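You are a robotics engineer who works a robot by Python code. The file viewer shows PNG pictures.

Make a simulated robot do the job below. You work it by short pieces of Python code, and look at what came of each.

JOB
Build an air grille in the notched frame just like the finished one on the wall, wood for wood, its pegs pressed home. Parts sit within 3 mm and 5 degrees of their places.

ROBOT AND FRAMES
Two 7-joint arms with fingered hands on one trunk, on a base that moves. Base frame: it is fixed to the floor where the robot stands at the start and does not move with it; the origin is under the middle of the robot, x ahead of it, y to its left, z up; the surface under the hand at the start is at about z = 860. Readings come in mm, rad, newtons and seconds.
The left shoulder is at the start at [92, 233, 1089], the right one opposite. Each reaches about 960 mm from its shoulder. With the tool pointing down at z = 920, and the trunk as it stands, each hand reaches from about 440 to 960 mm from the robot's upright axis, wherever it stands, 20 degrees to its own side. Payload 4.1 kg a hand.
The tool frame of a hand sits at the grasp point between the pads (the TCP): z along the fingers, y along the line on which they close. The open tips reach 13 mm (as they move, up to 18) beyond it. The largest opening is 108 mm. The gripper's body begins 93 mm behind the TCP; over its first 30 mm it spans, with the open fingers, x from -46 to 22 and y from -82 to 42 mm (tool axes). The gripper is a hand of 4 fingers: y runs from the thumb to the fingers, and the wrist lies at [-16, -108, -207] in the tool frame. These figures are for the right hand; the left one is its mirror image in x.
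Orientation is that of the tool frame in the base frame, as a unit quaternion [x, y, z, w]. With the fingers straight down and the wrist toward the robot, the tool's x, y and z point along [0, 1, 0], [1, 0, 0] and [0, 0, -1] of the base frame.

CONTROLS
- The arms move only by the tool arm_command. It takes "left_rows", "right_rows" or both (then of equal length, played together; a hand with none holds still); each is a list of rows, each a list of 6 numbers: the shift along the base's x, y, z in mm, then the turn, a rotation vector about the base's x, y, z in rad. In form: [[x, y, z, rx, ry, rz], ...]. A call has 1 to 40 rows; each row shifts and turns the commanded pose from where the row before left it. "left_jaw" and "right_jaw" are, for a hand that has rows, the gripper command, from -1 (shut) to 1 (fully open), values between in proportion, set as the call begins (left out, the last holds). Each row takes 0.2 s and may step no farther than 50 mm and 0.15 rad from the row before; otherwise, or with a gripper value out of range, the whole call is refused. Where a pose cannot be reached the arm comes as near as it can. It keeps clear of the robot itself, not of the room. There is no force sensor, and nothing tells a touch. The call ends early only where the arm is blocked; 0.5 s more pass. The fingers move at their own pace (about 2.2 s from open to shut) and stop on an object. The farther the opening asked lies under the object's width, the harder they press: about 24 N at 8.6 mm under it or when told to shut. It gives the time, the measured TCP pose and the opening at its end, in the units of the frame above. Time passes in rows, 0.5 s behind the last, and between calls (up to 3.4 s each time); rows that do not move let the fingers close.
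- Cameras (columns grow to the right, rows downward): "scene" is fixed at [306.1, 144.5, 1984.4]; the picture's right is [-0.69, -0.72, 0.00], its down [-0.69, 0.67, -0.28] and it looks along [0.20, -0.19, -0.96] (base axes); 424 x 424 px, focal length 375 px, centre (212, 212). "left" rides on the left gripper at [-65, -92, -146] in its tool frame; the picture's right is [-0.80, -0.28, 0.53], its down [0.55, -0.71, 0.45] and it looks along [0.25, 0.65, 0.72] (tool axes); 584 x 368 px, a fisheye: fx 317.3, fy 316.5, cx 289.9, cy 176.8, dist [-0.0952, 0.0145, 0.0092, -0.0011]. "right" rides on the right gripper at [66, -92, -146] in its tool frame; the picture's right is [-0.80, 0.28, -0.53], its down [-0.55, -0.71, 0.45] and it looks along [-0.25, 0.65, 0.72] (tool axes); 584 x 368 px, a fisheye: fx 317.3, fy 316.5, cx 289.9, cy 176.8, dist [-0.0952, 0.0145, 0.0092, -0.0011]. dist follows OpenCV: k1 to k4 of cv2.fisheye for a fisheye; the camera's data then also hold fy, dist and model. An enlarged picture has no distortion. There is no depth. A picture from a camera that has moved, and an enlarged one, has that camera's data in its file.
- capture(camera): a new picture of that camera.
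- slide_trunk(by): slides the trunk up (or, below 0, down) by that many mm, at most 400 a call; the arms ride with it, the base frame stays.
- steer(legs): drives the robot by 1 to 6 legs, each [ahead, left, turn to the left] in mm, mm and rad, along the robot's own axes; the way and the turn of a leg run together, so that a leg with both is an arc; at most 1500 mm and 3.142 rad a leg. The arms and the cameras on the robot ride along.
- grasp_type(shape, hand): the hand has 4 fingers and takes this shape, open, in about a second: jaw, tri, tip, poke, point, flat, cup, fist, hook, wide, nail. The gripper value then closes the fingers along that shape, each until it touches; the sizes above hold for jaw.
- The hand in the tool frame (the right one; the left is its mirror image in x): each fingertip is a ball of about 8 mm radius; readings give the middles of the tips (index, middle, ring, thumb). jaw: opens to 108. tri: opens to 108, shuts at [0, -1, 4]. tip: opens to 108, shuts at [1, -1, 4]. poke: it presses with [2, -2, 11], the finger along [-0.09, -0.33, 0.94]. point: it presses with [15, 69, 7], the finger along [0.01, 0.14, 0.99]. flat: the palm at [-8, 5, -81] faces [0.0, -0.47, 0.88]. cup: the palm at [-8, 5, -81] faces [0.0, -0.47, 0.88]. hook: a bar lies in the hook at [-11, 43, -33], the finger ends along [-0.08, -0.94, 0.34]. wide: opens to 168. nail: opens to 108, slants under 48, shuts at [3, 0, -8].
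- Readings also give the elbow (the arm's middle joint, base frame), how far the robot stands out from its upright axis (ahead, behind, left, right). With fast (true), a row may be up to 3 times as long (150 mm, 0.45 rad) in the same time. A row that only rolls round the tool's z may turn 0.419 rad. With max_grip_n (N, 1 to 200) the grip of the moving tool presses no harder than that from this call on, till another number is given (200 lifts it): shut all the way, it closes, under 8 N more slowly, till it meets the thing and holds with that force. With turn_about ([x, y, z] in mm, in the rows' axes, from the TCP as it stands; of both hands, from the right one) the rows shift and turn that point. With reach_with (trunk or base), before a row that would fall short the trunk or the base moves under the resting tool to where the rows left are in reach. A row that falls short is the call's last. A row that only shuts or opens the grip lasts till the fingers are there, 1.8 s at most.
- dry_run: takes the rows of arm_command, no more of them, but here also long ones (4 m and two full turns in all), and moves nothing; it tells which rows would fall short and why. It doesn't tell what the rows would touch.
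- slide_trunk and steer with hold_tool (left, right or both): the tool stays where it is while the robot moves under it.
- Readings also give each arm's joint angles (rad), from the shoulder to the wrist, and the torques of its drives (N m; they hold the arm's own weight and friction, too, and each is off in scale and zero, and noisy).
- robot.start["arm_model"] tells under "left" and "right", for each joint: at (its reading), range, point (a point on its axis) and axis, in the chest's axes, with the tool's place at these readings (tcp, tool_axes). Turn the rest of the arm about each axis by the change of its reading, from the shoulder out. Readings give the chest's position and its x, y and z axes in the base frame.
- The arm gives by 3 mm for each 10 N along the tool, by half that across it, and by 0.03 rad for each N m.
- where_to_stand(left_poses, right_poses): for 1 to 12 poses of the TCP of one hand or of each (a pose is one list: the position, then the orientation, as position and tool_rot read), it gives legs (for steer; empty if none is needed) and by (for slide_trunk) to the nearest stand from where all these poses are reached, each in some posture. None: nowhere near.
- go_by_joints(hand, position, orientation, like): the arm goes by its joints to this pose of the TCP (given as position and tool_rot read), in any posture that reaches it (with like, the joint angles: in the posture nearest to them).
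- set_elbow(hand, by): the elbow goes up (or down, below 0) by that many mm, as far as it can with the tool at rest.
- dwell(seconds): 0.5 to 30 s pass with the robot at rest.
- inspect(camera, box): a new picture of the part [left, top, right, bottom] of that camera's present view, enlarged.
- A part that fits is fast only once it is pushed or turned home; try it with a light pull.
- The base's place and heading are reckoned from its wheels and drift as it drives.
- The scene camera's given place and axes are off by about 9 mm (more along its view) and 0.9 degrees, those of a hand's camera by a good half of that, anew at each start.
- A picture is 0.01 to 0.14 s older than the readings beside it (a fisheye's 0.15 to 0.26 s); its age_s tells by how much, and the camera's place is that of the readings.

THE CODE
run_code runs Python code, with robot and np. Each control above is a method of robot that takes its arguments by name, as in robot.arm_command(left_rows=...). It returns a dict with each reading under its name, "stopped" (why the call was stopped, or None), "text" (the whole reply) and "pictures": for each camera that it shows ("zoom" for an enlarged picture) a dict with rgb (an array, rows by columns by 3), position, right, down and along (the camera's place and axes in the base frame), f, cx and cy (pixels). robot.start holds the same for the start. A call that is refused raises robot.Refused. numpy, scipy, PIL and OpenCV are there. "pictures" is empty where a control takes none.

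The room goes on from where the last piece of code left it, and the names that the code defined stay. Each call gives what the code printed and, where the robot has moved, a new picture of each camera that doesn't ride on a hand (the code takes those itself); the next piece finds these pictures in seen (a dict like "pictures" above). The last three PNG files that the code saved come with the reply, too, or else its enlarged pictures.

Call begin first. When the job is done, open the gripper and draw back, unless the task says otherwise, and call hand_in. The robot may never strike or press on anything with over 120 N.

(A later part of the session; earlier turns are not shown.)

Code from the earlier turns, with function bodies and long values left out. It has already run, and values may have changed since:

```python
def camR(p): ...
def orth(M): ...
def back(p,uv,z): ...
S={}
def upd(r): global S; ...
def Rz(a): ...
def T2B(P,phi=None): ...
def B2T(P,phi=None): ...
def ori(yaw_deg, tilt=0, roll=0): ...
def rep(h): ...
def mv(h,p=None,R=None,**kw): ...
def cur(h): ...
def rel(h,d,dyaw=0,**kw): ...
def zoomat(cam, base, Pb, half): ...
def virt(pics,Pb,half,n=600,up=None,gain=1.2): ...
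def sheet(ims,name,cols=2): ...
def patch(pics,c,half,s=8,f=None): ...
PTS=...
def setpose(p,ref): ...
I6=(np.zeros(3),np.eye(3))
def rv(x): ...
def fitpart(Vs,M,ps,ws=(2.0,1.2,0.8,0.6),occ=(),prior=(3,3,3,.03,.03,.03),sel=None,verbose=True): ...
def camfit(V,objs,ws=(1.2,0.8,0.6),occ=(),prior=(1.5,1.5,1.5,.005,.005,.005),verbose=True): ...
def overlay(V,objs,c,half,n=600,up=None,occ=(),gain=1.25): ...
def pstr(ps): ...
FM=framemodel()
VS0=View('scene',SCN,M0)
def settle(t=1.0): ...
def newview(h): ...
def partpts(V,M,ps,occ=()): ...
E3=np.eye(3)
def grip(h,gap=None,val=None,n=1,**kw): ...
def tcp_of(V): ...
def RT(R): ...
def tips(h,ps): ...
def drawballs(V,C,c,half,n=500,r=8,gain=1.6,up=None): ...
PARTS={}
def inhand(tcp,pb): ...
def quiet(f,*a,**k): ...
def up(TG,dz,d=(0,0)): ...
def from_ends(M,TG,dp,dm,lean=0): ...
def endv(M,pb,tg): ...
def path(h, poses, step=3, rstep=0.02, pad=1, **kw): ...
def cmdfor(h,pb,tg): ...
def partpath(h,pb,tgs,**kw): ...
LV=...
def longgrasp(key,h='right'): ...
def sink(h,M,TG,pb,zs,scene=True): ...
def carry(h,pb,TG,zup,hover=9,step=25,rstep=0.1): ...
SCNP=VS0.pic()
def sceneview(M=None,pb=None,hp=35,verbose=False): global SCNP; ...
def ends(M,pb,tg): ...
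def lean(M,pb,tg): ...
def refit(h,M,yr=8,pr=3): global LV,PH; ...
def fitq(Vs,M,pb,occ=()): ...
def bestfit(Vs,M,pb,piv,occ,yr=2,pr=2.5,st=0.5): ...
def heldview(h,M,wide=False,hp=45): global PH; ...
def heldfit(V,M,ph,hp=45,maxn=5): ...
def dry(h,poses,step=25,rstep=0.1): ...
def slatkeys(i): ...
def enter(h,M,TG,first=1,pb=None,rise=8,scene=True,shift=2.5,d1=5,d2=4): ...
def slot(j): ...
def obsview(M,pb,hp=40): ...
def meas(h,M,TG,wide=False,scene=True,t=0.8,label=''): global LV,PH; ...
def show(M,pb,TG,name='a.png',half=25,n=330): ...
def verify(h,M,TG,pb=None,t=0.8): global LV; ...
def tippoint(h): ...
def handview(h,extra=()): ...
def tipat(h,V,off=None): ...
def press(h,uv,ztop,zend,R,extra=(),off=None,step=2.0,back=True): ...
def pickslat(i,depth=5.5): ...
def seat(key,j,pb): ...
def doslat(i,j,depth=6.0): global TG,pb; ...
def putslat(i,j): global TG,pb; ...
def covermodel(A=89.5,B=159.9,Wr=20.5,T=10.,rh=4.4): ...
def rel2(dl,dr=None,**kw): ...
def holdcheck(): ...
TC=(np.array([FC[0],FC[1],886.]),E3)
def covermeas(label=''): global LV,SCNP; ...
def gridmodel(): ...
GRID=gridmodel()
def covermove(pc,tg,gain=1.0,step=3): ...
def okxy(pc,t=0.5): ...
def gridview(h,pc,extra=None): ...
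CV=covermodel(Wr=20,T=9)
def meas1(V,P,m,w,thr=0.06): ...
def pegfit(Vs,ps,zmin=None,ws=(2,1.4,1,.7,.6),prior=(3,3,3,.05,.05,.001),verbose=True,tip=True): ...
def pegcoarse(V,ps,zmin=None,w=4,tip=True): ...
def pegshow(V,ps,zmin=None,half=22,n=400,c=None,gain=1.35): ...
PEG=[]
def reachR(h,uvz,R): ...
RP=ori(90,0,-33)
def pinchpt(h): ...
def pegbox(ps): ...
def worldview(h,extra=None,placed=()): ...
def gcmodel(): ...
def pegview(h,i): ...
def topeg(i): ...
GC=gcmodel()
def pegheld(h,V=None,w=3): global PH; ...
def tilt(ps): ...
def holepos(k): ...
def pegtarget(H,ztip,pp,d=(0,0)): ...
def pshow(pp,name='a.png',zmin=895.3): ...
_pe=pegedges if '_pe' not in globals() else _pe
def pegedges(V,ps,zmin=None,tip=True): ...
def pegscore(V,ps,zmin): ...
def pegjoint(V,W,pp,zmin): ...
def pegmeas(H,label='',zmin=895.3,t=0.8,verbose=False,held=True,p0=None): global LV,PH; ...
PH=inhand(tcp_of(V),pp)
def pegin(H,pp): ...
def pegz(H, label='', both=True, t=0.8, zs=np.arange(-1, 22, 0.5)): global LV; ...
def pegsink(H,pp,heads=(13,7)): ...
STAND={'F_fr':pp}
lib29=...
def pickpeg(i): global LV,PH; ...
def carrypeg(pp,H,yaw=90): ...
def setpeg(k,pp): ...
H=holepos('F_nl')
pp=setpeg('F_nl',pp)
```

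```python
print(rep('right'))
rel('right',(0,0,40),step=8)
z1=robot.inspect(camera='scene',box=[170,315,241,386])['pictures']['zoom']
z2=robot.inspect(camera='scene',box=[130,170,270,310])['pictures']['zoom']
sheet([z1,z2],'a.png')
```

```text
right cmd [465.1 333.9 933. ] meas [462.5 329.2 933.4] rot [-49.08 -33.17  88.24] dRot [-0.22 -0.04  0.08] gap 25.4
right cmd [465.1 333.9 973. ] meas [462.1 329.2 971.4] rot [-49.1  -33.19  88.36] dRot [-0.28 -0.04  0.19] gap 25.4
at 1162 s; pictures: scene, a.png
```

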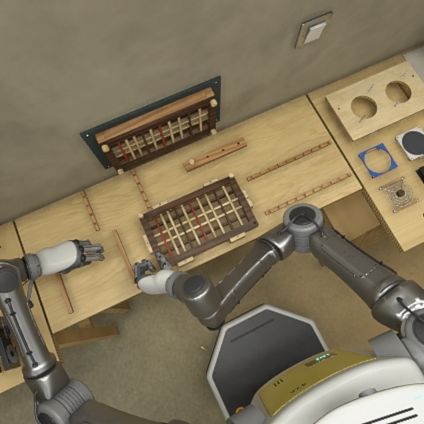

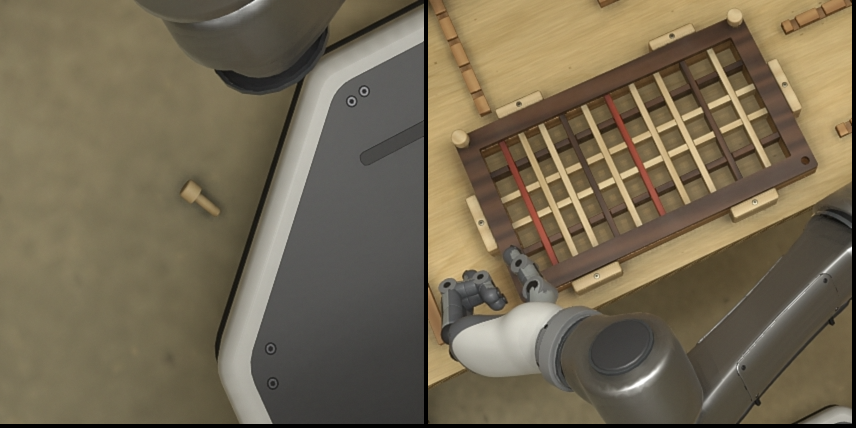

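```python
PEGFLOOR=B2T(back(setpose(z1,VS0.pic()),[200,197],6.)); print('floor peg',PEGFLOOR,B2T(back(setpose(z1,VS0.pic()),[[187,188],[218,212]],6.)))
mv('right',(480,300,1000),RP,step=15,rstep=0.08); mv('right',(560,-100,990),ori(90,-15),step=25,rstep=0.08); print(S['right_joint angles'])
mv('left',(600,440,975),ori(-90,-20),step=25); settle()
def coversurvey():
    global SCNP,GC
    pc=PARTS['C'][1]
    VL=gridview('left',pc); VR=gridview('right',pc)
    W=newview('scene'); W.o=B2T(SCNP['position']); W.M=B2T(orth(camR(SCNP))); W.o0=W.o.copy(); W.M0=W.M.copy(); W.cover(partpts(W,CV,pc),hp=35,maxn=5)
    camfit(W,[(GRID,I6,None)],ws=(1.5,1.2,.8,.6),occ=[(CV,pc)],prior=(1,1,.05,.0001,.0001,.003)); SCNP=W.pic()
    pc=fitpart([VL,VR,W],CV,pc,ws=(1.5,1,.7,.6),occ=[(FM,I6)]); print('cover',pstr((pc[0]-TC[0],pc[1])))
    PARTS['C'][1]=(np.r_[pc[0][:2],886.],Rz(np.arctan2(pc[1][1,0],pc[1][0,0]))); GC=gcmodel(); return VL,VR,W
VL,VR,W=coversurvey()
sheet([patch(W.allpics(),PTS[k]+[0,0,9],14,14) for k in('F_nl','F_nr','F_fr','F_fl')],'a.png',4)
```

```text
floor peg [139.499 352.817   6.   ] [[150.567 359.682   6.   ]
 [122.406 344.178   6.   ]]
right cmd [ 480.  300. 1000.] meas [475.6 296.2 999.6] rot [-25.81 -25.43  87.76] dRot [-0.35  0.33  0.34] gap 25.3
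right cmd [ 560. -100.  990.] meas [ 559.9 -106.1  989.7] rot [ 12.01 -11.73  89.53] dRot [0.12 0.16 0.13] gap 25.3
[0.745, 0.948, -0.415, 1.717, 1.911, -1.365, -0.864]
left cmd [600. 440. 975.] meas [605.4 433.  972.4] rot [-15.55 -15.58 -89.03] dRot [ 0.16 -0.02 -0.01] gap 26.2
  cam left n 1939 med 0.108 d [ 0.3 -1.1 -0.7] [ 0.03  0.1  -0.17] sd [0.11 0.1  0.15]
  cam right n 2012 med 0.129 d [-0.4 -1.3 -0.8] [-0.08 -0.17 -0.03] sd [0.12 0.09 0.17]
  cam scene n 1895 med 0.093 d [-0.1 -0.3 -0. ] [0.   0.   0.03] sd [0.12 0.12 0.05]
  fit n [831, 742, 786] med 0.085 sd [0.01 0.02 0.01 0.01 0.01 0.01]
cover [ 0.32 -0.   -0.04] rot [ 0.   -0.05 -0.2 ]
at 1170 s; pictures: scene, a.png
```

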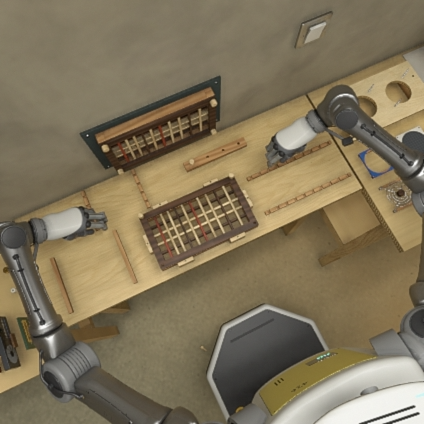

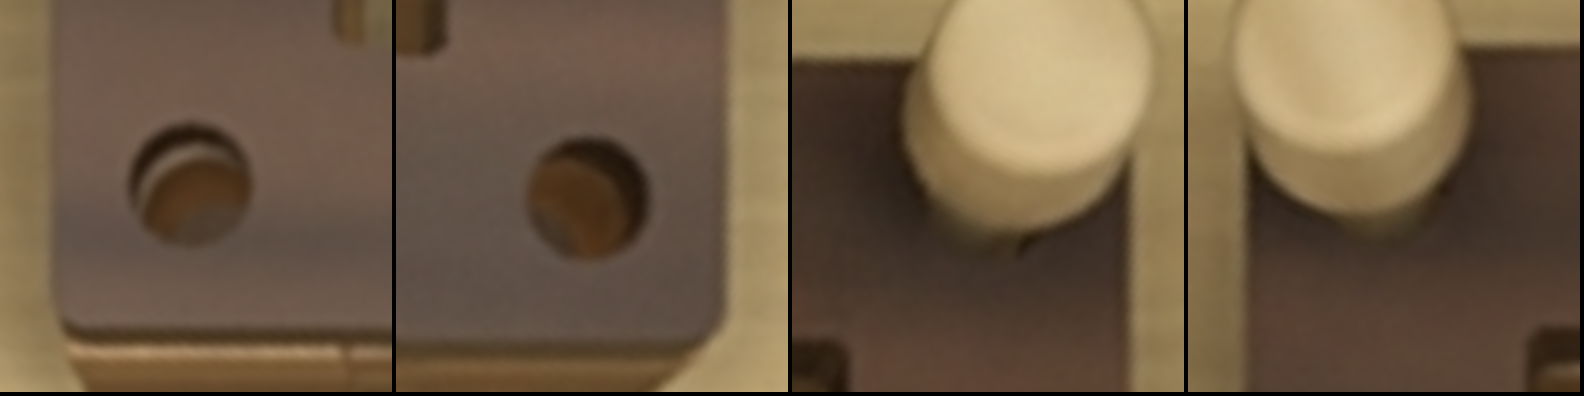

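```python
upd(robot.grasp_type(shape='poke',hand='right')); print(S['right_fingertips'],S['right_finger_gap'])
grip('right',val=-1,n=3,max_grip_n=200)
RK=ori(90,-17); KP=np.array([2,-2,11.])
H=holepos('F_fr'); top=STAND['F_fr'][0]+[0,0,12]
mv('right',top+[0,0,25]-RT(RK)@KP,RK,step=15); mv('right',top+[0,0,7]-RT(RK)@KP,RK,step=6)
mv('left',(650,260,975),ori(-90,-22),step=25)
pp=pegz(H); V,W=LV; ps=tcp_of(V); print(ps[0]+ps[1]@KP-top, tips('right',ps)[0]-top)
Cc=tips('right',ps)[[0]]
sheet([drawballs(V,Cc,top+[0,0,5],35),drawballs(W,Cc,top+[0,0,15],45)],'a.png')
```

```text
[[-2.9, 39.4, 6.8], [-9.1, -4.0, -44.8], [-26.5, -8.4, -54.7], [10.0, 29.1, -12.8]] 0.0
right gap 0.0 [[3.1, -0.2, 3.0], [-9.0, -3.7, -50.8], [-27.2, -7.4, -59.6], [6.0, -2.9, -44.0]]
right cmd [607.6  12.  958.4] meas [603.9   8.5 956.4] rot [ 13.29 -12.82  89.74] dRot [-0.39  0.24  0.46] gap 0.0
right cmd [607.6  12.  940.4] meas [605.5   8.  938.5] rot [ 13.29 -12.82  89.74] dRot [-0.39  0.24  0.46] gap 0.0
left cmd [650. 260. 975.] meas [654.4 253.3 971.8] rot [-16.76 -17.26 -88.67] dRot [ 0.31 -0.28  0.22] gap 26.2
 head [ 0.72  1.13 15.22] tilt [1.4 2.7] fit [103, 124] 0.03 cams ['2463/0.10', '2205/0.12']
[-1.136 -4.791  5.033] [-2.207 -5.368 13.216]
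at 1179 s; pictures: scene, a.png
```

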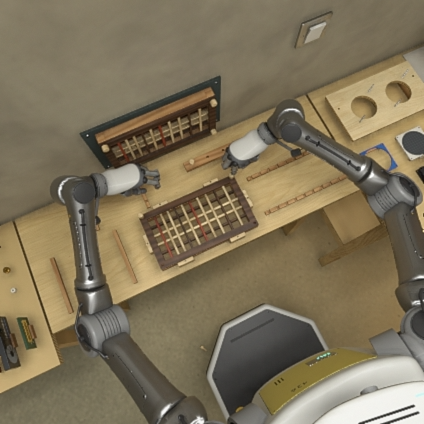

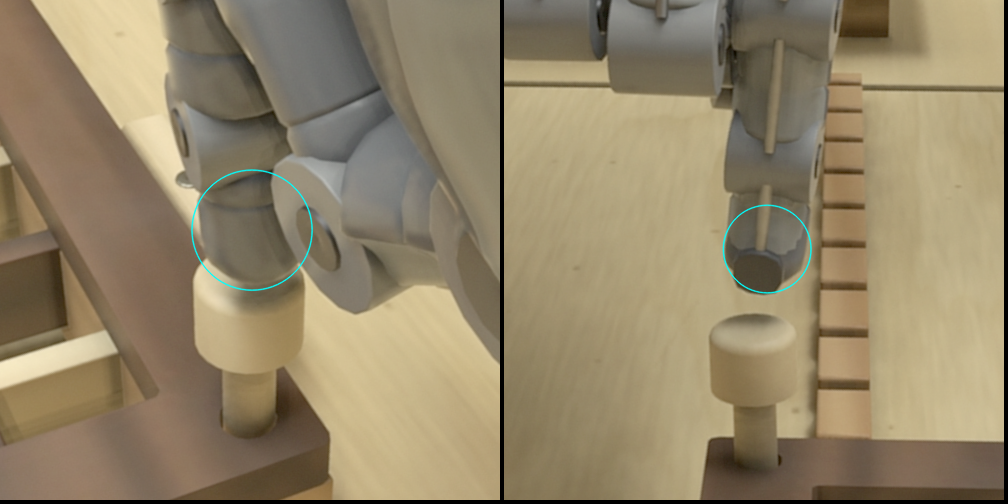

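```python
def ball(V): return tips('right',tcp_of(V))[0]
def centre(H,zb,tol=0.6):
    for i in range(4):
        settle(0.7); V=worldview('right'); d=ball(V)-np.r_[H[:2],zb]; print('  ball off',np.round(d,1))
        if np.abs(d[:2]).max()<tol and abs(d[2])<1.5: return d
        quiet(rel,'right',-d*(1 if np.abs(d).max()>1.5 else 0.8),step=3,pad=1)
    return np.zeros(3)
def pstep(H,dz,zs,dxy=(0,0)):
    quiet(rel,'right',(dxy[0],dxy[1],-dz),step=1.0,pad=1); pp=pegz(H,'press',zs=zs,t=0.6); V=LV[0]
    print('     ball-top',np.round(ball(V)-pp[0]-[0,0,12],1),'ball-hole',np.round(ball(V)-H,1)[:2],'true-cmd',np.round(tcp_of(V)[0]-cur('right'),1),S['right_fingertips'][0]); return pp
d=centre(H,pp[0][2]+12+11)
for i in range(3):
    pp=pstep(H,3.5 if i==0 else 2,np.arange(-1,17,0.5))
sheet([pegshow(W,pp,894.9,26,400) for W in LV],'a.png',3)
```

```text
ball off [-1.5 -4.4  2.4]
  ball off [-0.3  0.3 -0.1]
press head [0.44 0.43 7.45] tilt [0.5 0.4] fit [49, 48] 0.22 cams ['2274/0.10', '2180/0.11']
     ball-top [-0.2 -0.3 15.6] ball-hole [0.3 0.2] true-cmd [-0.8 -4.7 -1.6] [3.1, -0.2, 3.0]
press head [ 0.38 -0.1   5.31] tilt [-0.6  0.6] fit [35, 30] 0.25 cams ['2333/0.10', '2180/0.11']
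     ball-top [ 0.6  1.5 14.4] ball-hole [1.  1.4] true-cmd [-0.9 -4.9 -2.1] [2.3, 0.9, 4.1]
press head [0.33 0.53 5.11] tilt [0.4 1. ] fit [39, 36] 0.25 cams ['2326/0.12', '2174/0.12']
     ball-top [ 1.   0.2 14.8] ball-hole [1.3 0.7] true-cmd [-1.3 -5.3 -1.2] [1.6, 1.1, 2.8]
at 1186 s; pictures: scene, a.png
```

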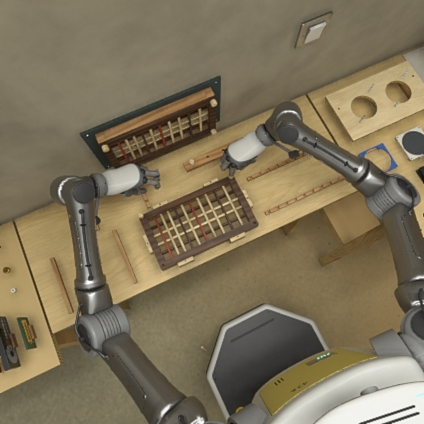

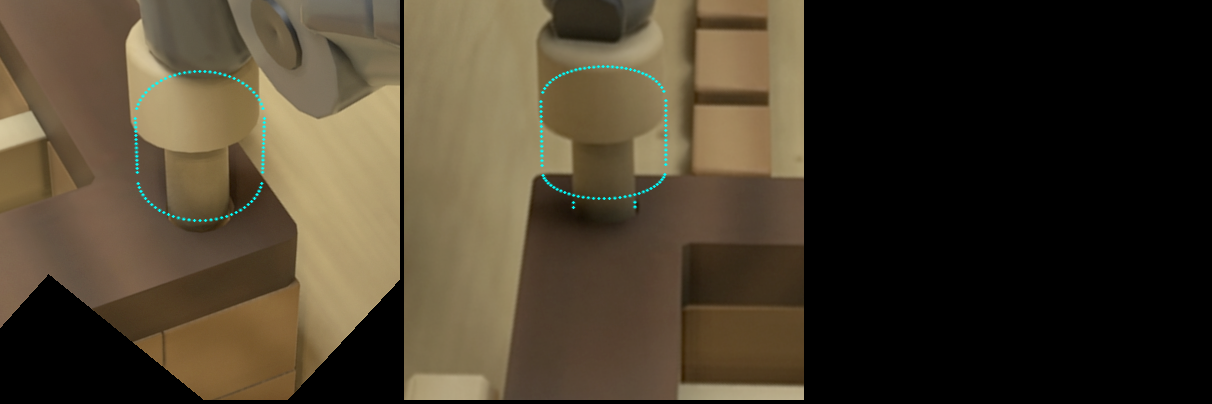

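```python
lib30=r'''
def pegedges(V,ps,zmin=None,tip=True):
    P,N,T=_pe(V,ps,zmin,tip)
    if getattr(V,'low',False):
        z=(P-ps[0])@ps[1][:,2]; ok=((T=='ss')&(z<-11))|(T=='tip'); return P[ok],N[ok],T[ok]
    if getattr(V,'notop',False): ok=T!='top'; return P[ok],N[ok],T[ok]
    return P,N,T
def pegz(H,label='',both=True,t=0.8,zs=np.arange(-1,22,0.5),notop=False):
    global LV
    if t: settle(t)
    box=H+np.array([[a,b,c] for a in(-11,11) for b in(-11,11) for c in(-2,15,34)])
    Vs=[worldview(h,box) for h in(('right','left') if both else ('right',))]
    for V in Vs: V.notop=notop
    best=(-1,); G=np.array([[a,b,0] for a in(-1,0,1) for b in(-1,0,1)],float)*0.9
    for z in zs:
        s=np.zeros(9)
        for V in Vs:
            P,N,T=pegedges(V,(H+[0,0,z],E3),893,False); k=(T=='bot')|(T=='hs'); P,N,T=P[k],N[k],T[k]
            for j,g in enumerate(G):
                C,f=V.col(P[:,None]+g+np.array([-.5,.5])[None,:,None]*N[:,None]); dl=(C[:,0]-C[:,1]).mean(1)/(C.mean((1,2))+25)
                s[j]+=(np.where(T=='bot',np.clip(dl,-.05,.2),0.5*np.minimum(np.abs(dl),.2))*(f>0)).sum()
        if s.max()>best[0]: best=(s.max(),H+[0,0,z]+G[s.argmax()])
    pp=pegfit(Vs,(best[1],E3),zmin=894.5,ws=(1.2,.8,.6),prior=(.7,.7,1,.03,.03,.03),verbose=False,tip=False); LV=Vs
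    print(label,'head',np.round(pp[0]-H,2),'tilt',tilt(pp),'fit',pegfit.q[0],'%.2f'%pegfit.q[1],'cams',['%d/%.2f'%(a.n,a.med) for a in Vs]); return pp
def pstep(H,dz,zs=np.arange(-1,17,0.5),dxy=(0,0)):
    if dz or any(dxy): quiet(rel,'right',(dxy[0],dxy[1],-dz),step=1.0,pad=1)
    pp=pegz(H,'press',zs=zs,t=0.6,notop=True); V=LV[0]
    print('     ball-top',np.round(ball(V)-pp[0]-[0,0,12],1),'ball-hole',np.round(ball(V)-H,1)[:2],'true-cmd',np.round(tcp_of(V)[0]-cur('right'),1),S['right_fingertips'][0]); return pp
'''
open('lib30.py','w').write(lib30); exec(lib30)
pp=pstep(H,0)
pp=pstep(H,2,dxy=(-0.6,-0.5))
sheet([pegshow(W,pp,894.9,26,400) for W in LV],'a.png',3)
```

```text
press head [-0.38  0.65 16.67] tilt [-2.7 -2.2] fit [84, 40] 0.11 cams ['2326/0.12', '2196/0.11']
     ball-top [1.7 0.1 3. ] ball-hole [1.3 0.7] true-cmd [-1.3 -5.4 -1.5] [1.6, 1.1, 2.8]
press head [-1.44 -1.55 17.42] tilt [-3.1 -2.7] fit [76, 39] 0.15 cams ['2319/0.13', '2170/0.11']
     ball-top [ 2.1  2.9 -1.6] ball-hole [0.6 1.3] true-cmd [-0.6 -5.  -2.3] [2.4, 1.6, 4.0]
at 1189 s; pictures: scene, a.png
```

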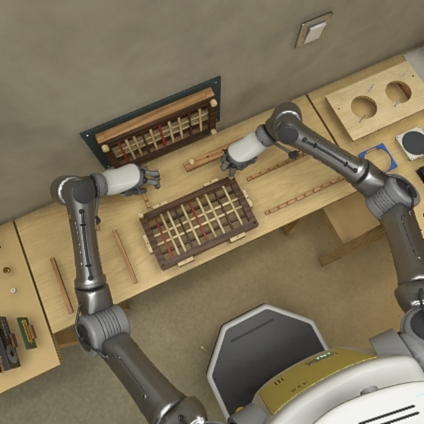

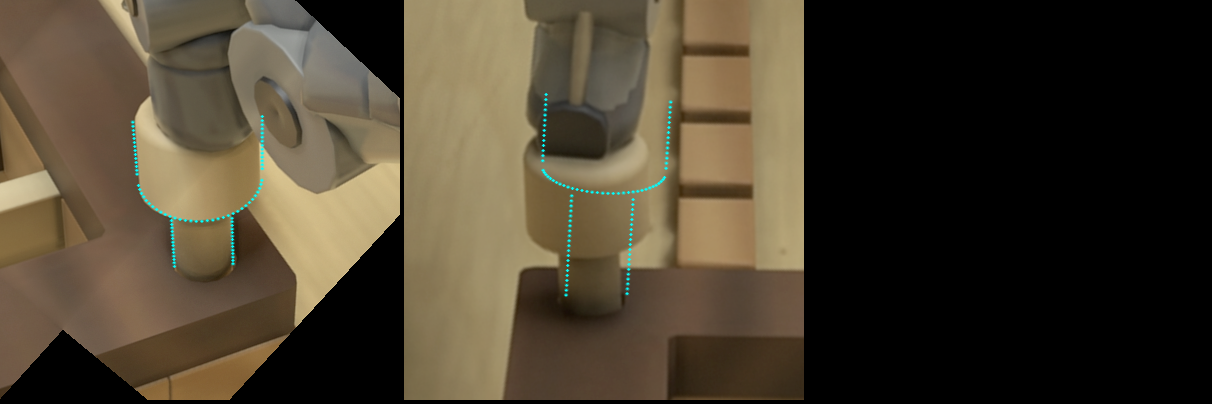

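```python
V,W=LV; print(V.o,V.o-V.o0,W.o,W.o-W.o0)
ims=[]
for X in(V,W):
    for z in(9,13): ims.append(pegshow(X,(H+[0,0,z],E3),894.5,26,400,c=H+[0,0,10]))
ims.append(overlay(V,[(GC,I6)],H+[-30,30,0],50,400)); ims.append(overlay(W,[(GC,I6)],H+[-30,30,0],50,400))
sheet(ims,'a.png',4)
```

```text
[ 542.695 -119.821 1039.725] [-0.117 -0.171 -0.803] [ 590.931  386.369 1074.554] [ 0.311 -1.2   -1.716]
at 1189 s; pictures: a.png
```

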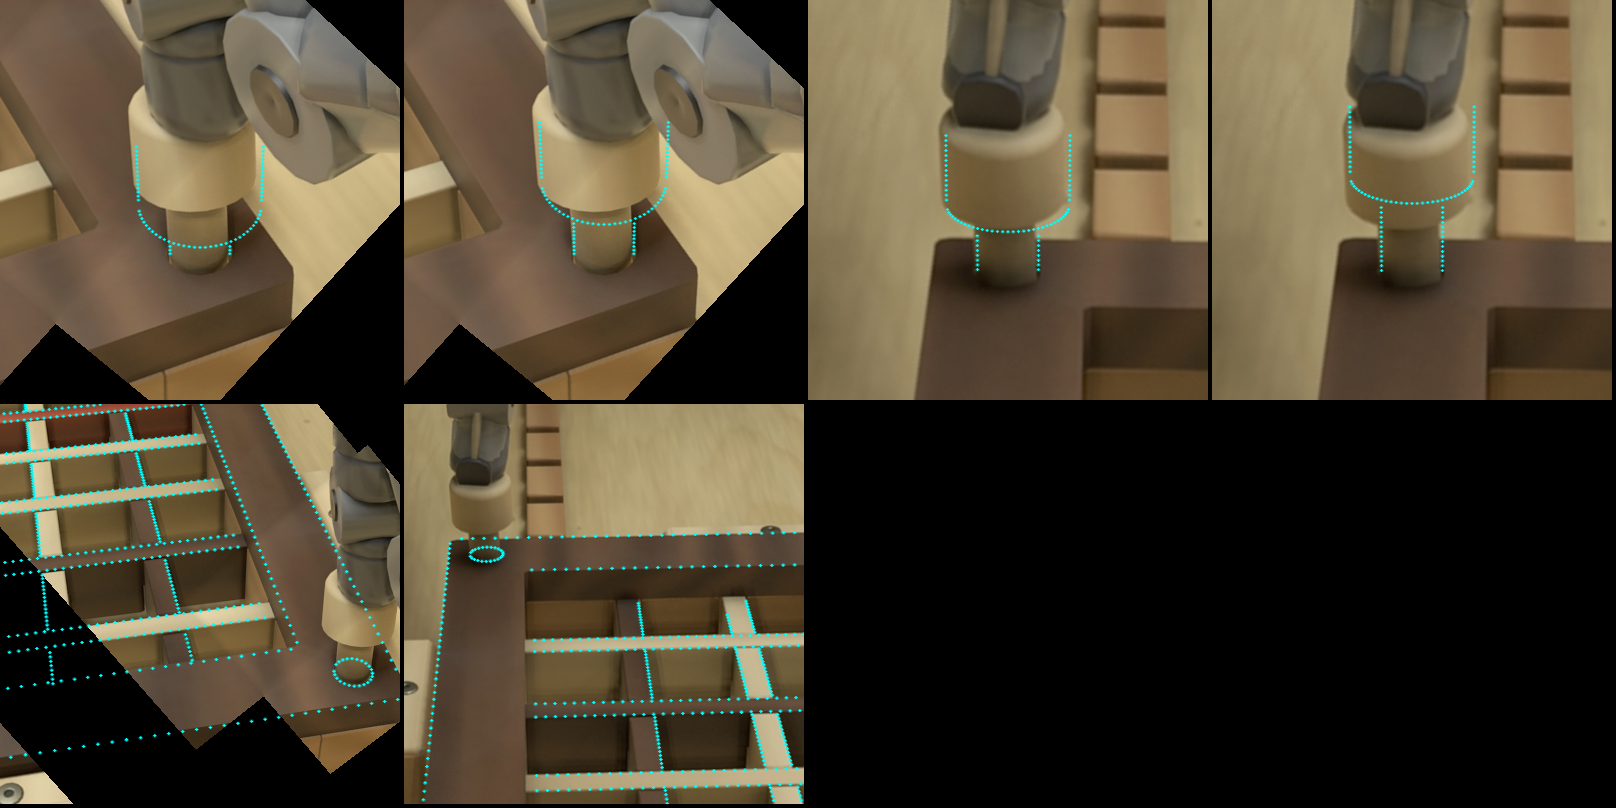

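```python
print([p['age_s'] for p in V.pics],[p['age_s'] for p in W.pics])
ims=[]
for k in range(2):
    settle(0.5); box=H+np.array([[a,b,c] for a in(-11,11) for b in(-11,11) for c in(-2,15,34)])
    V,W=[worldview(h,box) for h in('right','left')]; Cc=ball(V)[None]; print(Cc-H,S['right_fingertips'][0],S['right_joint torques'])
    ims+=[drawballs(V,Cc,H+[0,0,15],26,400),drawballs(W,Cc,H+[0,0,15],26,400)]
sheet(ims,'a.png',4)
```

```text
[0.19, 0.19, 0.19, 0.19, 0.19] [0.232, 0.232, 0.232, 0.232, 0.232]
[[ 1.301 -0.056 29.004]] [1.6, 0.4, 2.7] [20.45, 6.91, 8.99, 2.38, -0.11, 0.28, -0.1]
[[ 1.371 -0.439 28.571]] [1.6, 0.2, 2.9] [19.76, 6.51, 9.27, 2.1, -0.07, 0.32, -0.18]
at 1190 s; pictures: scene, a.png
```

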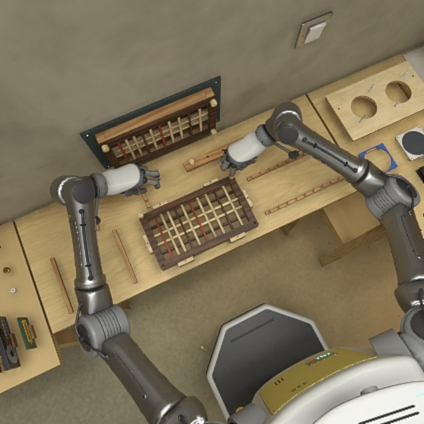

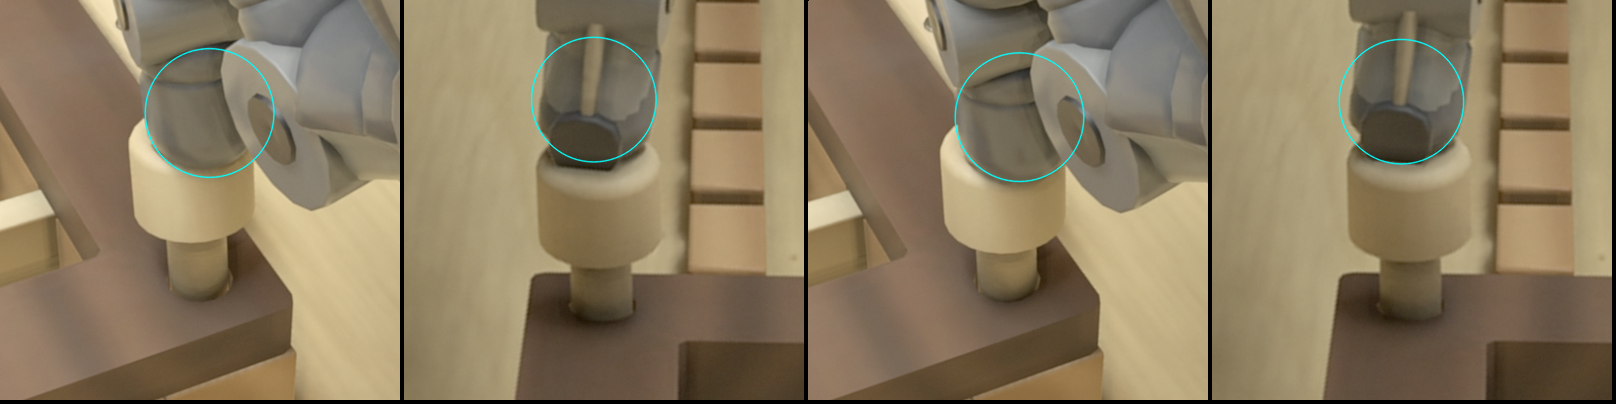

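```python
rel('right',(0,0,14),step=1.5,pad=1)
pp=pegz(H,'free',zs=np.arange(-1,18,0.5)); sheet([pegshow(W,pp,894.9,26,400) for W in LV],'a.png',3)
```

```text
right cmd [608.4  15.9 942.5] meas [606.9  10.6 941.3] rot [ 13.29 -12.82  89.74] dRot [-0.39  0.24  0.46] gap 0.0
free head [-0.61 -0.27 13.61] tilt [-3.5 -3.9] fit [94, 30] 0.14 cams ['2446/0.13', '2195/0.11']
at 1193 s; pictures: scene, a.png
```

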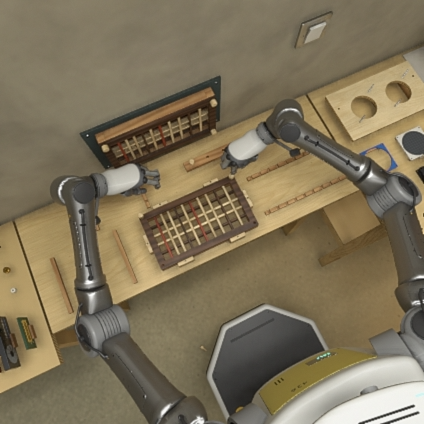

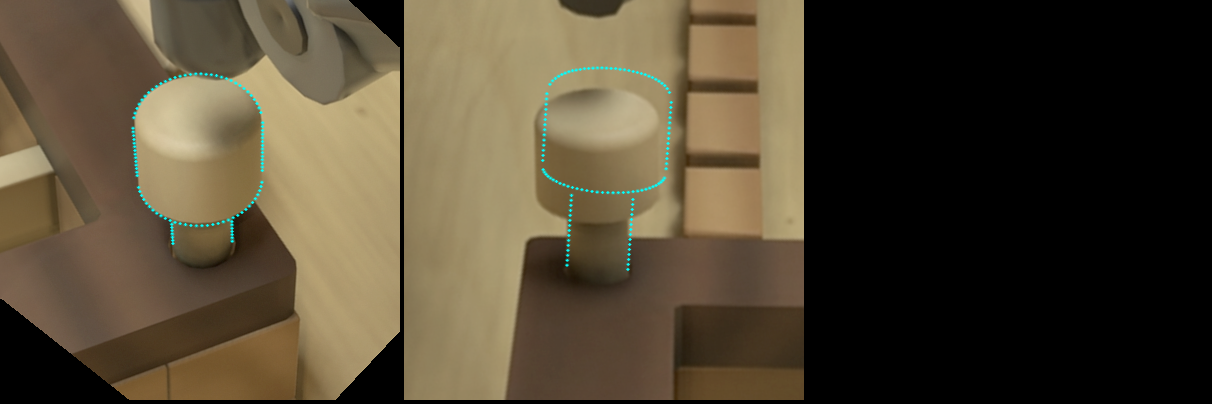

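```python
V,W=LV
for z in(10,11,12):
    a=pegfit([V,W],(H+[0.5,0.8,z],E3),zmin=894.5,ws=(1.5,1.2,.8,.6),prior=(2,2,2,.05,.05,.05),verbose=False,tip=False); print(a[0]-H,tilt(a),pegfit.q[:2])
ims=[];ims2=[]
for k in range(4):
    settle(0.5)
    for X,L in((V,ims),(W,ims2)):
        z=zoomat(X.cam,X.pic(),T2B(H+[0,0,10]),24); L.append(virt([X.pic(z)],T2B(H+[0,0,10]),20,300)['rgb'])
sheet(ims+ims2,'a.png',4)
```

```text
[ 0.177  1.357 11.05 ] [0.3 4. ] ([105, 112], 0.03751982589082753)
[ 0.177  1.357 11.05 ] [0.3 4. ] ([105, 112], 0.03780751112758005)
[ 0.177  1.357 11.05 ] [0.3 4. ] ([105, 112], 0.03923851674202824)
at 1195 s; pictures: scene, a.png
```

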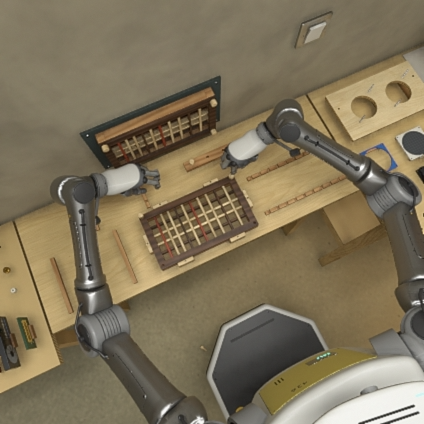

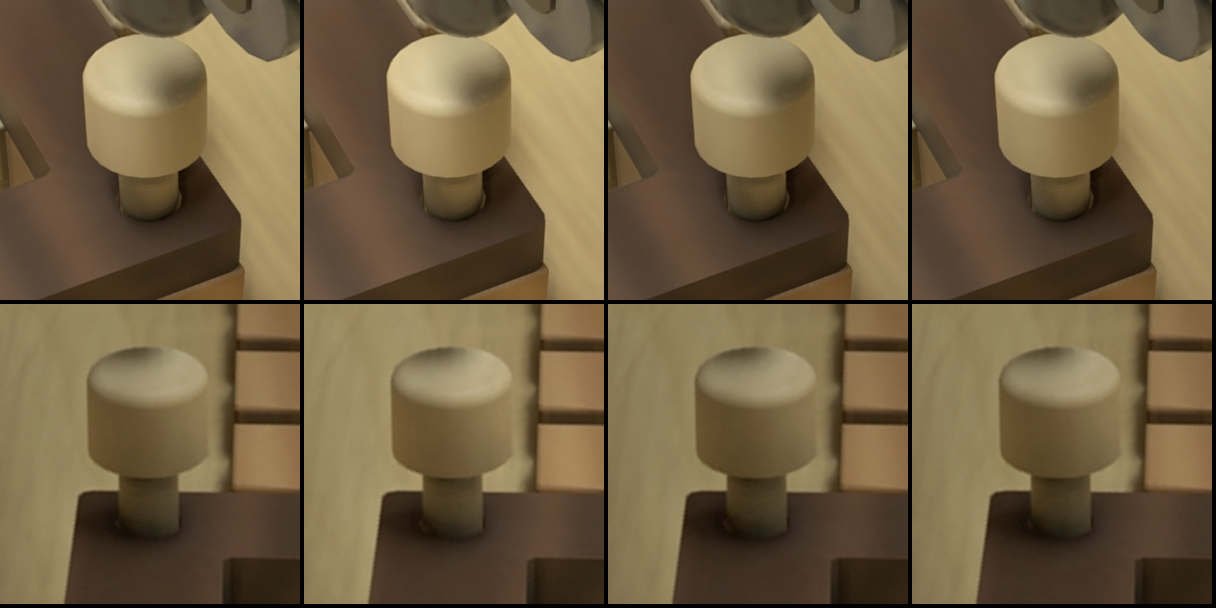

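```python
lib31=r'''
def pegz(H,label='',both=True,t=0.8,zs=np.arange(-1,22,0.5),notop=False):
    global LV
    if t: settle(t)
    box=H+np.array([[a,b,c] for a in(-11,11) for b in(-11,11) for c in(-2,15,34)])
    Vs=[worldview(h,box) for h in(('right','left') if both else ('right',))]
    for V in Vs: V.notop=notop
    g=np.arange(-4,4.1,0.5); G=np.array([[a,b,z] for z in zs for a in g for b in g if np.hypot(a,b)<0.8+0.25*max(z,0)+0.01]); Sx=[]
    for V in Vs:
        P,N,T=pegedges(V,(H+[0,0,10],E3),None,False); k=T!='ss'; P,N,T=P[k][::2],N[k][::2],T[k][::2]; P=P-[0,0,10]
        Q=(P[None]+G[:,None]).reshape(-1,3); Nn=np.tile(N,(len(G),1)); dl=np.zeros(len(Q))
        for i in range(0,len(Q),30000):
            C,f=V.col(Q[i:i+30000,None]+np.array([-.5,.5])[None,:,None]*Nn[i:i+30000,None]); dl[i:i+30000]=np.linalg.norm(C[:,0]-C[:,1],axis=1)/(C.mean((1,2))+25)*(f>0)
        Sx.append(np.minimum(dl,0.25).reshape(len(G),-1).mean(1))
    s=np.prod(Sx,0); cands=[]
    for i in np.argsort(s)[::-1][:60]:
        if all(np.abs(G[i]-c).max()>1.2 for c in cands): cands.append(G[i])
        if len(cands)==3: break
    best=None
    for c in cands:
        a=np.r_[c[:2],c[2]+8]; a/=np.linalg.norm(a)
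        p=pegfit(Vs,(H+c,rv(np.cross([0,0,1.],a))),zmin=894.5,ws=(1.2,.8,.6),prior=(1,1,1,.04,.04,.04),verbose=False,tip=False); q=pegfit.q
        if best is None or np.prod(q[0])>np.prod(best[1][0]): best=(p,q)
    pp,q=best; LV=Vs; pegz.q=q
    print(label,'head',np.round(pp[0]-H,2),'tilt',tilt(pp),'fit',q[0],'%.2f'%q[1],'cams',['%d/%.2f'%(a.n,a.med) for a in Vs]); return pp
'''
open('lib31.py','w').write(lib31); exec(lib31)
pp=pegz(H,'free',t=0)
d=centre(H+[0,-2.5,0],pp[0][2]+12+10)
pp=pstep(H,3.5); pp=pstep(H,2)
sheet([pegshow(W,pp,894.9,26,400) for W in LV],'a.png',3)
```

```text
free head [ 0.18  1.34 11.06] tilt [0.3 4.1] fit [105, 110] 0.04 cams ['2455/0.13', '2192/0.11']
  ball off [ 0.  -0.8  9.3]
  ball off [ 0.  -0.  -0.2]
press head [ 0.21  1.31 11.11] tilt [0.1 3.4] fit [74, 77] 0.03 cams ['2460/0.12', '2186/0.11']
     ball-top [-0.  -3.9  7.5] ball-hole [ 0.2 -2.6] true-cmd [-0.9 -5.6 -0.9] [2.5, -2.4, 2.7]
press head [ 0.48  2.07 10.14] tilt [1.2 8.1] fit [73, 74] 0.04 cams ['2320/0.12', '2195/0.11']
     ball-top [ 0.3 -2.3  7.7] ball-hole [ 0.8 -0.3] true-cmd [-0.6 -6.1 -0.9] [2.2, 0.6, 2.3]
at 1201 s; pictures: scene, a.png
```

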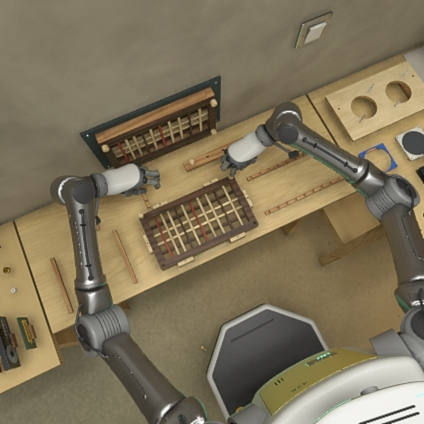

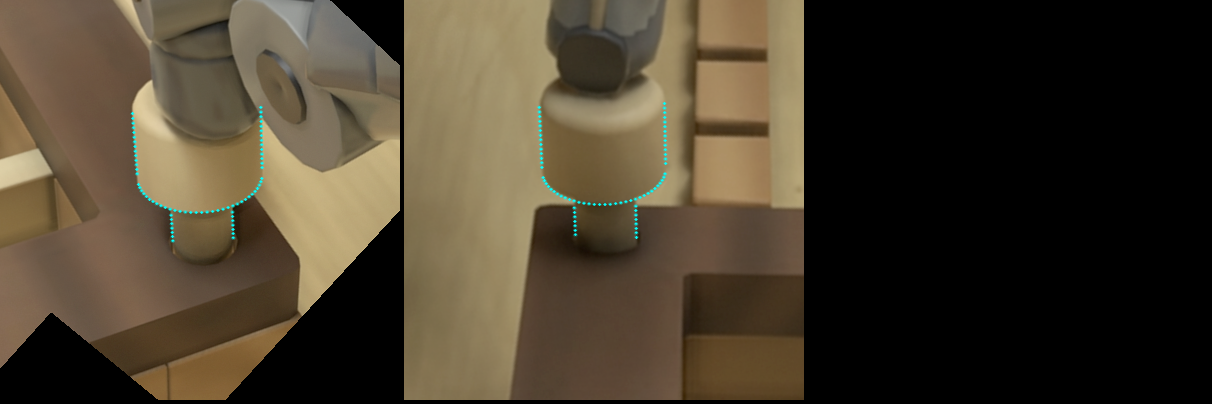

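```python
def pressloop(H,pp,n=6,dz=2.0):
    for i in range(n):
        off=(pp[0]-H)[:2]+pp[1][:2,2]*12
        pp=pstep(H,dz,zs=np.arange(max(-1.5,pp[0][2]-H[2]-6),pp[0][2]-H[2]+2.1,0.5),dxy=np.clip(-off*0.6,-2.2,2.2))
        if min(pegz.q[0])<35: print('poor fit'); break
        if pp[0][2]-H[2]<0.4: break
    sheet([pegshow(W,pp,894.9,26,400) for W in LV],'a.png',3); return pp
pp=pressloop(H,pp,4)
```

```text
press head [-0.24 -0.47  9.08] tilt [-0.9 -0.6] fit [66, 64] 0.03 cams ['2441/0.12', '2181/0.11']
     ball-top [ 0.7 -1.   5.9] ball-hole [ 0.4 -1.5] true-cmd [-0.9 -4.5 -0.5] [1.8, -0.3, 3.2]
press head [-0.22 -0.25  8.64] tilt [-0.6  1.6] fit [63, 63] 0.04 cams ['2436/0.12', '2178/0.11']
     ball-top [ 0.7 -0.8  5.7] ball-hole [ 0.5 -1. ] true-cmd [-1.1 -4.4  0.8] [1.8, -0.3, 3.2]
press head [ 0.16 -0.33  8.04] tilt [0.5 2.2] fit [64, 68] 0.04 cams ['2312/0.13', '2172/0.11']
     ball-top [ 0.1 -0.1  6.1] ball-hole [ 0.3 -0.4] true-cmd [-0.7 -4.6  1.5] [2.6, 0.8, 2.5]
press head [0.36 1.61 7.52] tilt [0.9 6.1] fit [63, 65] 0.04 cams ['2313/0.13', '2156/0.11']
     ball-top [0.8 0.1 4.6] ball-hole [1.1 1.7] true-cmd [-0.6 -4.8  2.5] [1.7, 2.9, 4.1]
at 1207 s; pictures: scene, a.png
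```

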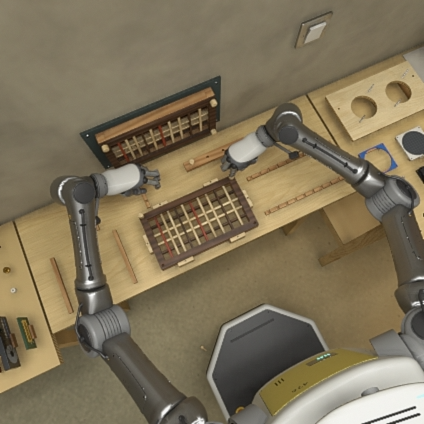

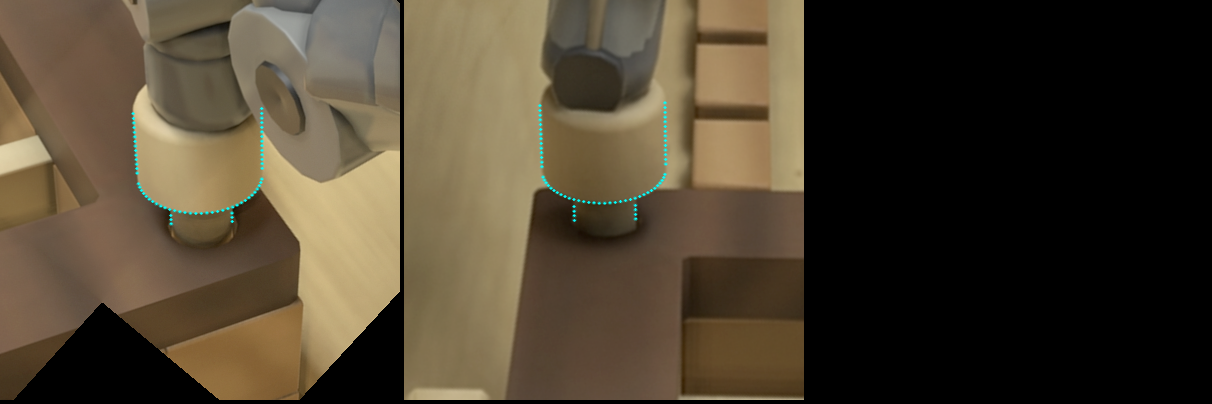

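```python
pp=pressloop(H,pp,3)
```

```text
press head [ 0.08 -0.3   7.36] tilt [0.2 1.1] fit [61, 66] 0.04 cams ['2416/0.13', '2166/0.10']
     ball-top [0.7 1.3 3.5] ball-hole [0.8 1. ] true-cmd [-0.3 -3.6  2.2] [2.0, 3.0, 3.0]
press head [-0.27 -0.16  7.09] tilt [-1.1 -1.2] fit [56, 60] 0.04 cams ['2414/0.12', '2165/0.11']
     ball-top [0.2 1.2 3.2] ball-hole [-0.  1.] true-cmd [-1.  -3.6  3.6] [2.0, 3.0, 3.0]
press head [-0.02 -0.02  6.73] tilt [-0.3 -0.1] fit [56, 64] 0.03 cams ['2400/0.13', '2147/0.11']
     ball-top [0.4 1.3 3. ] ball-hole [0.4 1.3] true-cmd [-0.9 -3.6  5.1] [2.0, 3.0, 3.0]
at 1212 s; pictures: scene, a.png
```

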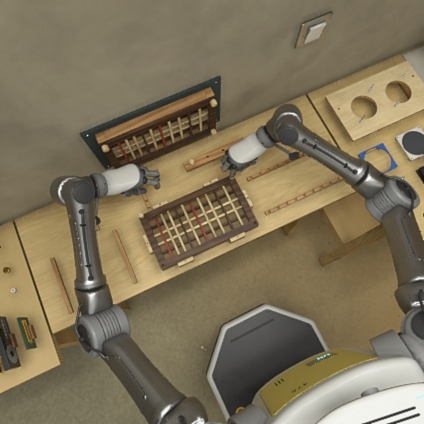

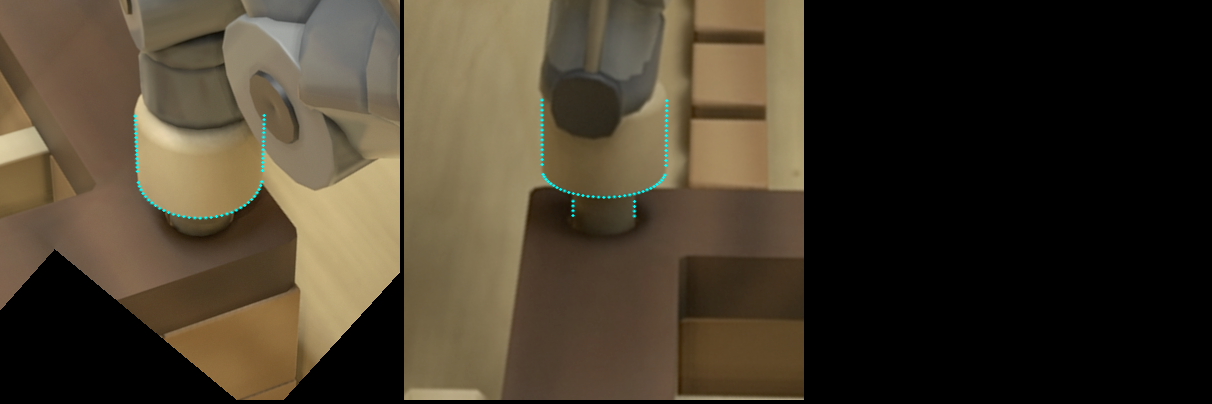

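```python
pp=pressloop(H,pp,3,dz=2.3)
```

```text
press head [ 0.2  -0.33  2.15] tilt [0.2 0.6] fit [55, 60] 0.04 cams ['2426/0.13', '2160/0.11']
     ball-top [0.  1.3 2.9] ball-hole [0.2 0.9] true-cmd [-0.5 -4.5  3. ] [2.6, 3.4, 3.5]
press head [0.24 0.11 0.01] tilt [-0.9 -0.9] fit [51, 53] 0.09 cams ['2322/0.13', '2146/0.11']
     ball-top [0.6 1.5 1.3] ball-hole [0.9 1.6] true-cmd [-0.3 -3.9  2.1] [2.0, 3.2, 4.0]
at 1215 s; pictures: scene, a.png
```

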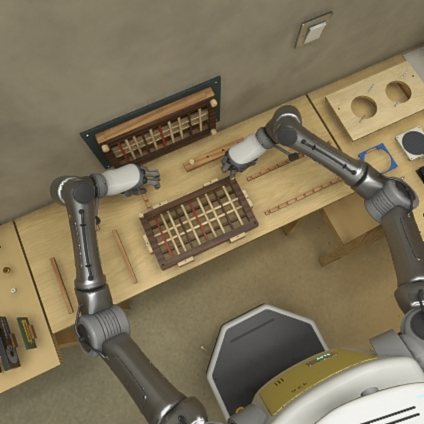

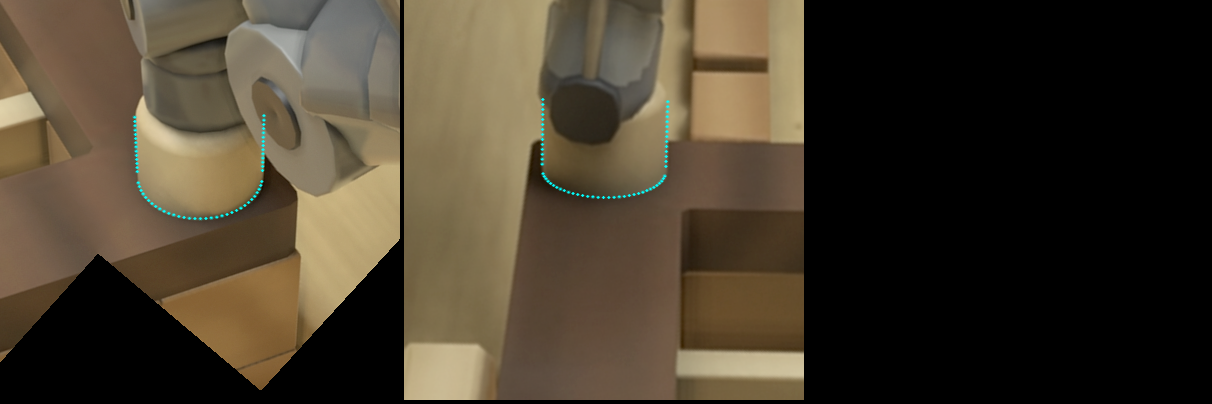

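```python
H=holepos('F_fr'); print(H, cur('right'))
quiet(rel,'right',(0,0,-1.5),step=0.75,pad=1)
quiet(rel,'right',(0,0,10),step=1.5,pad=0); quiet(rel,'right',(0,0,16),step=4,pad=1)
pp=pegz(H,'after',zs=np.arange(-1,8,0.5))
sheet([pegshow(W,pp,894.9,26,400) for W in LV],'a.png',3)
```

```text
[604.799  12.161 895.   ] [608.049  13.461 909.113]
after head [ 0.03 -0.05 -0.1 ] tilt [0.6 0.9] fit [85, 79] 0.05 cams ['2345/0.12', '2145/0.11']
at 1220 s; pictures: scene, a.png
```

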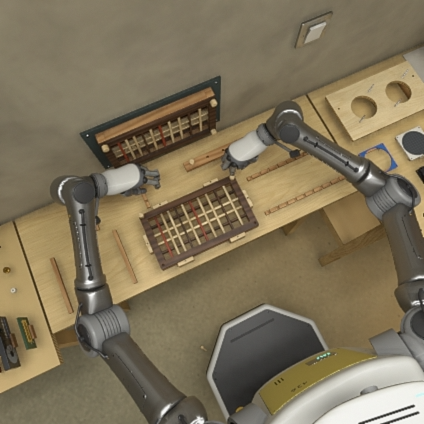

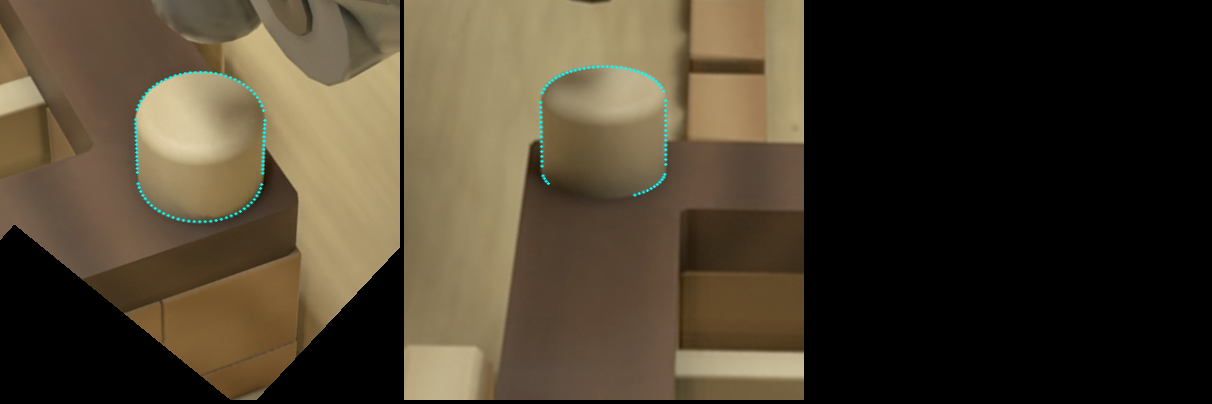

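```python
STAND['F_fr']=pp
import re
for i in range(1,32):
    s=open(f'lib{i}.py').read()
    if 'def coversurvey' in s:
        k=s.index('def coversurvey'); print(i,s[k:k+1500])
print(cur('left'),cur('right'),S['left_joints'] if 'left_joints' in S else list(S))
quiet(rel,'right',(0,0,25),step=8)
mv('left',[650,500,965],ori(-90,-22),step=25)
H=holepos('F_fl')
mv('right',H+[0,0,60],RK,step=25)
pp=pegz(H,'fl',zs=np.arange(8,22,0.5))
sheet([pegshow(W,pp,894.9,26,400) for W in LV],'a.png',3)
```

```text
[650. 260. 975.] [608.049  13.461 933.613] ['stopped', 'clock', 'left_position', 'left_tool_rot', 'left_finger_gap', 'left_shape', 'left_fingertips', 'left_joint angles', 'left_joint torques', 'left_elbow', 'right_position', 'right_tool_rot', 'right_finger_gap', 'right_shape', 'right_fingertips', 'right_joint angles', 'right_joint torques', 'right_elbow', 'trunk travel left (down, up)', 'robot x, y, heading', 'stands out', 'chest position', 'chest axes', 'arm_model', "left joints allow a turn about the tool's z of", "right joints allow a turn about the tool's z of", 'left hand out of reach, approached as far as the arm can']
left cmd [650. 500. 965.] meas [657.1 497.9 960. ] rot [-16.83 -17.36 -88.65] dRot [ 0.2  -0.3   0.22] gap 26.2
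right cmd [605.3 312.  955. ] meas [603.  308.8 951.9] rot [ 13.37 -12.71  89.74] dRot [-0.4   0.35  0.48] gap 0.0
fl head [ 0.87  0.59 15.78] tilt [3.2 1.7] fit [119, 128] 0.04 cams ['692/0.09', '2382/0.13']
at 1228 s; pictures: scene, a.png
```

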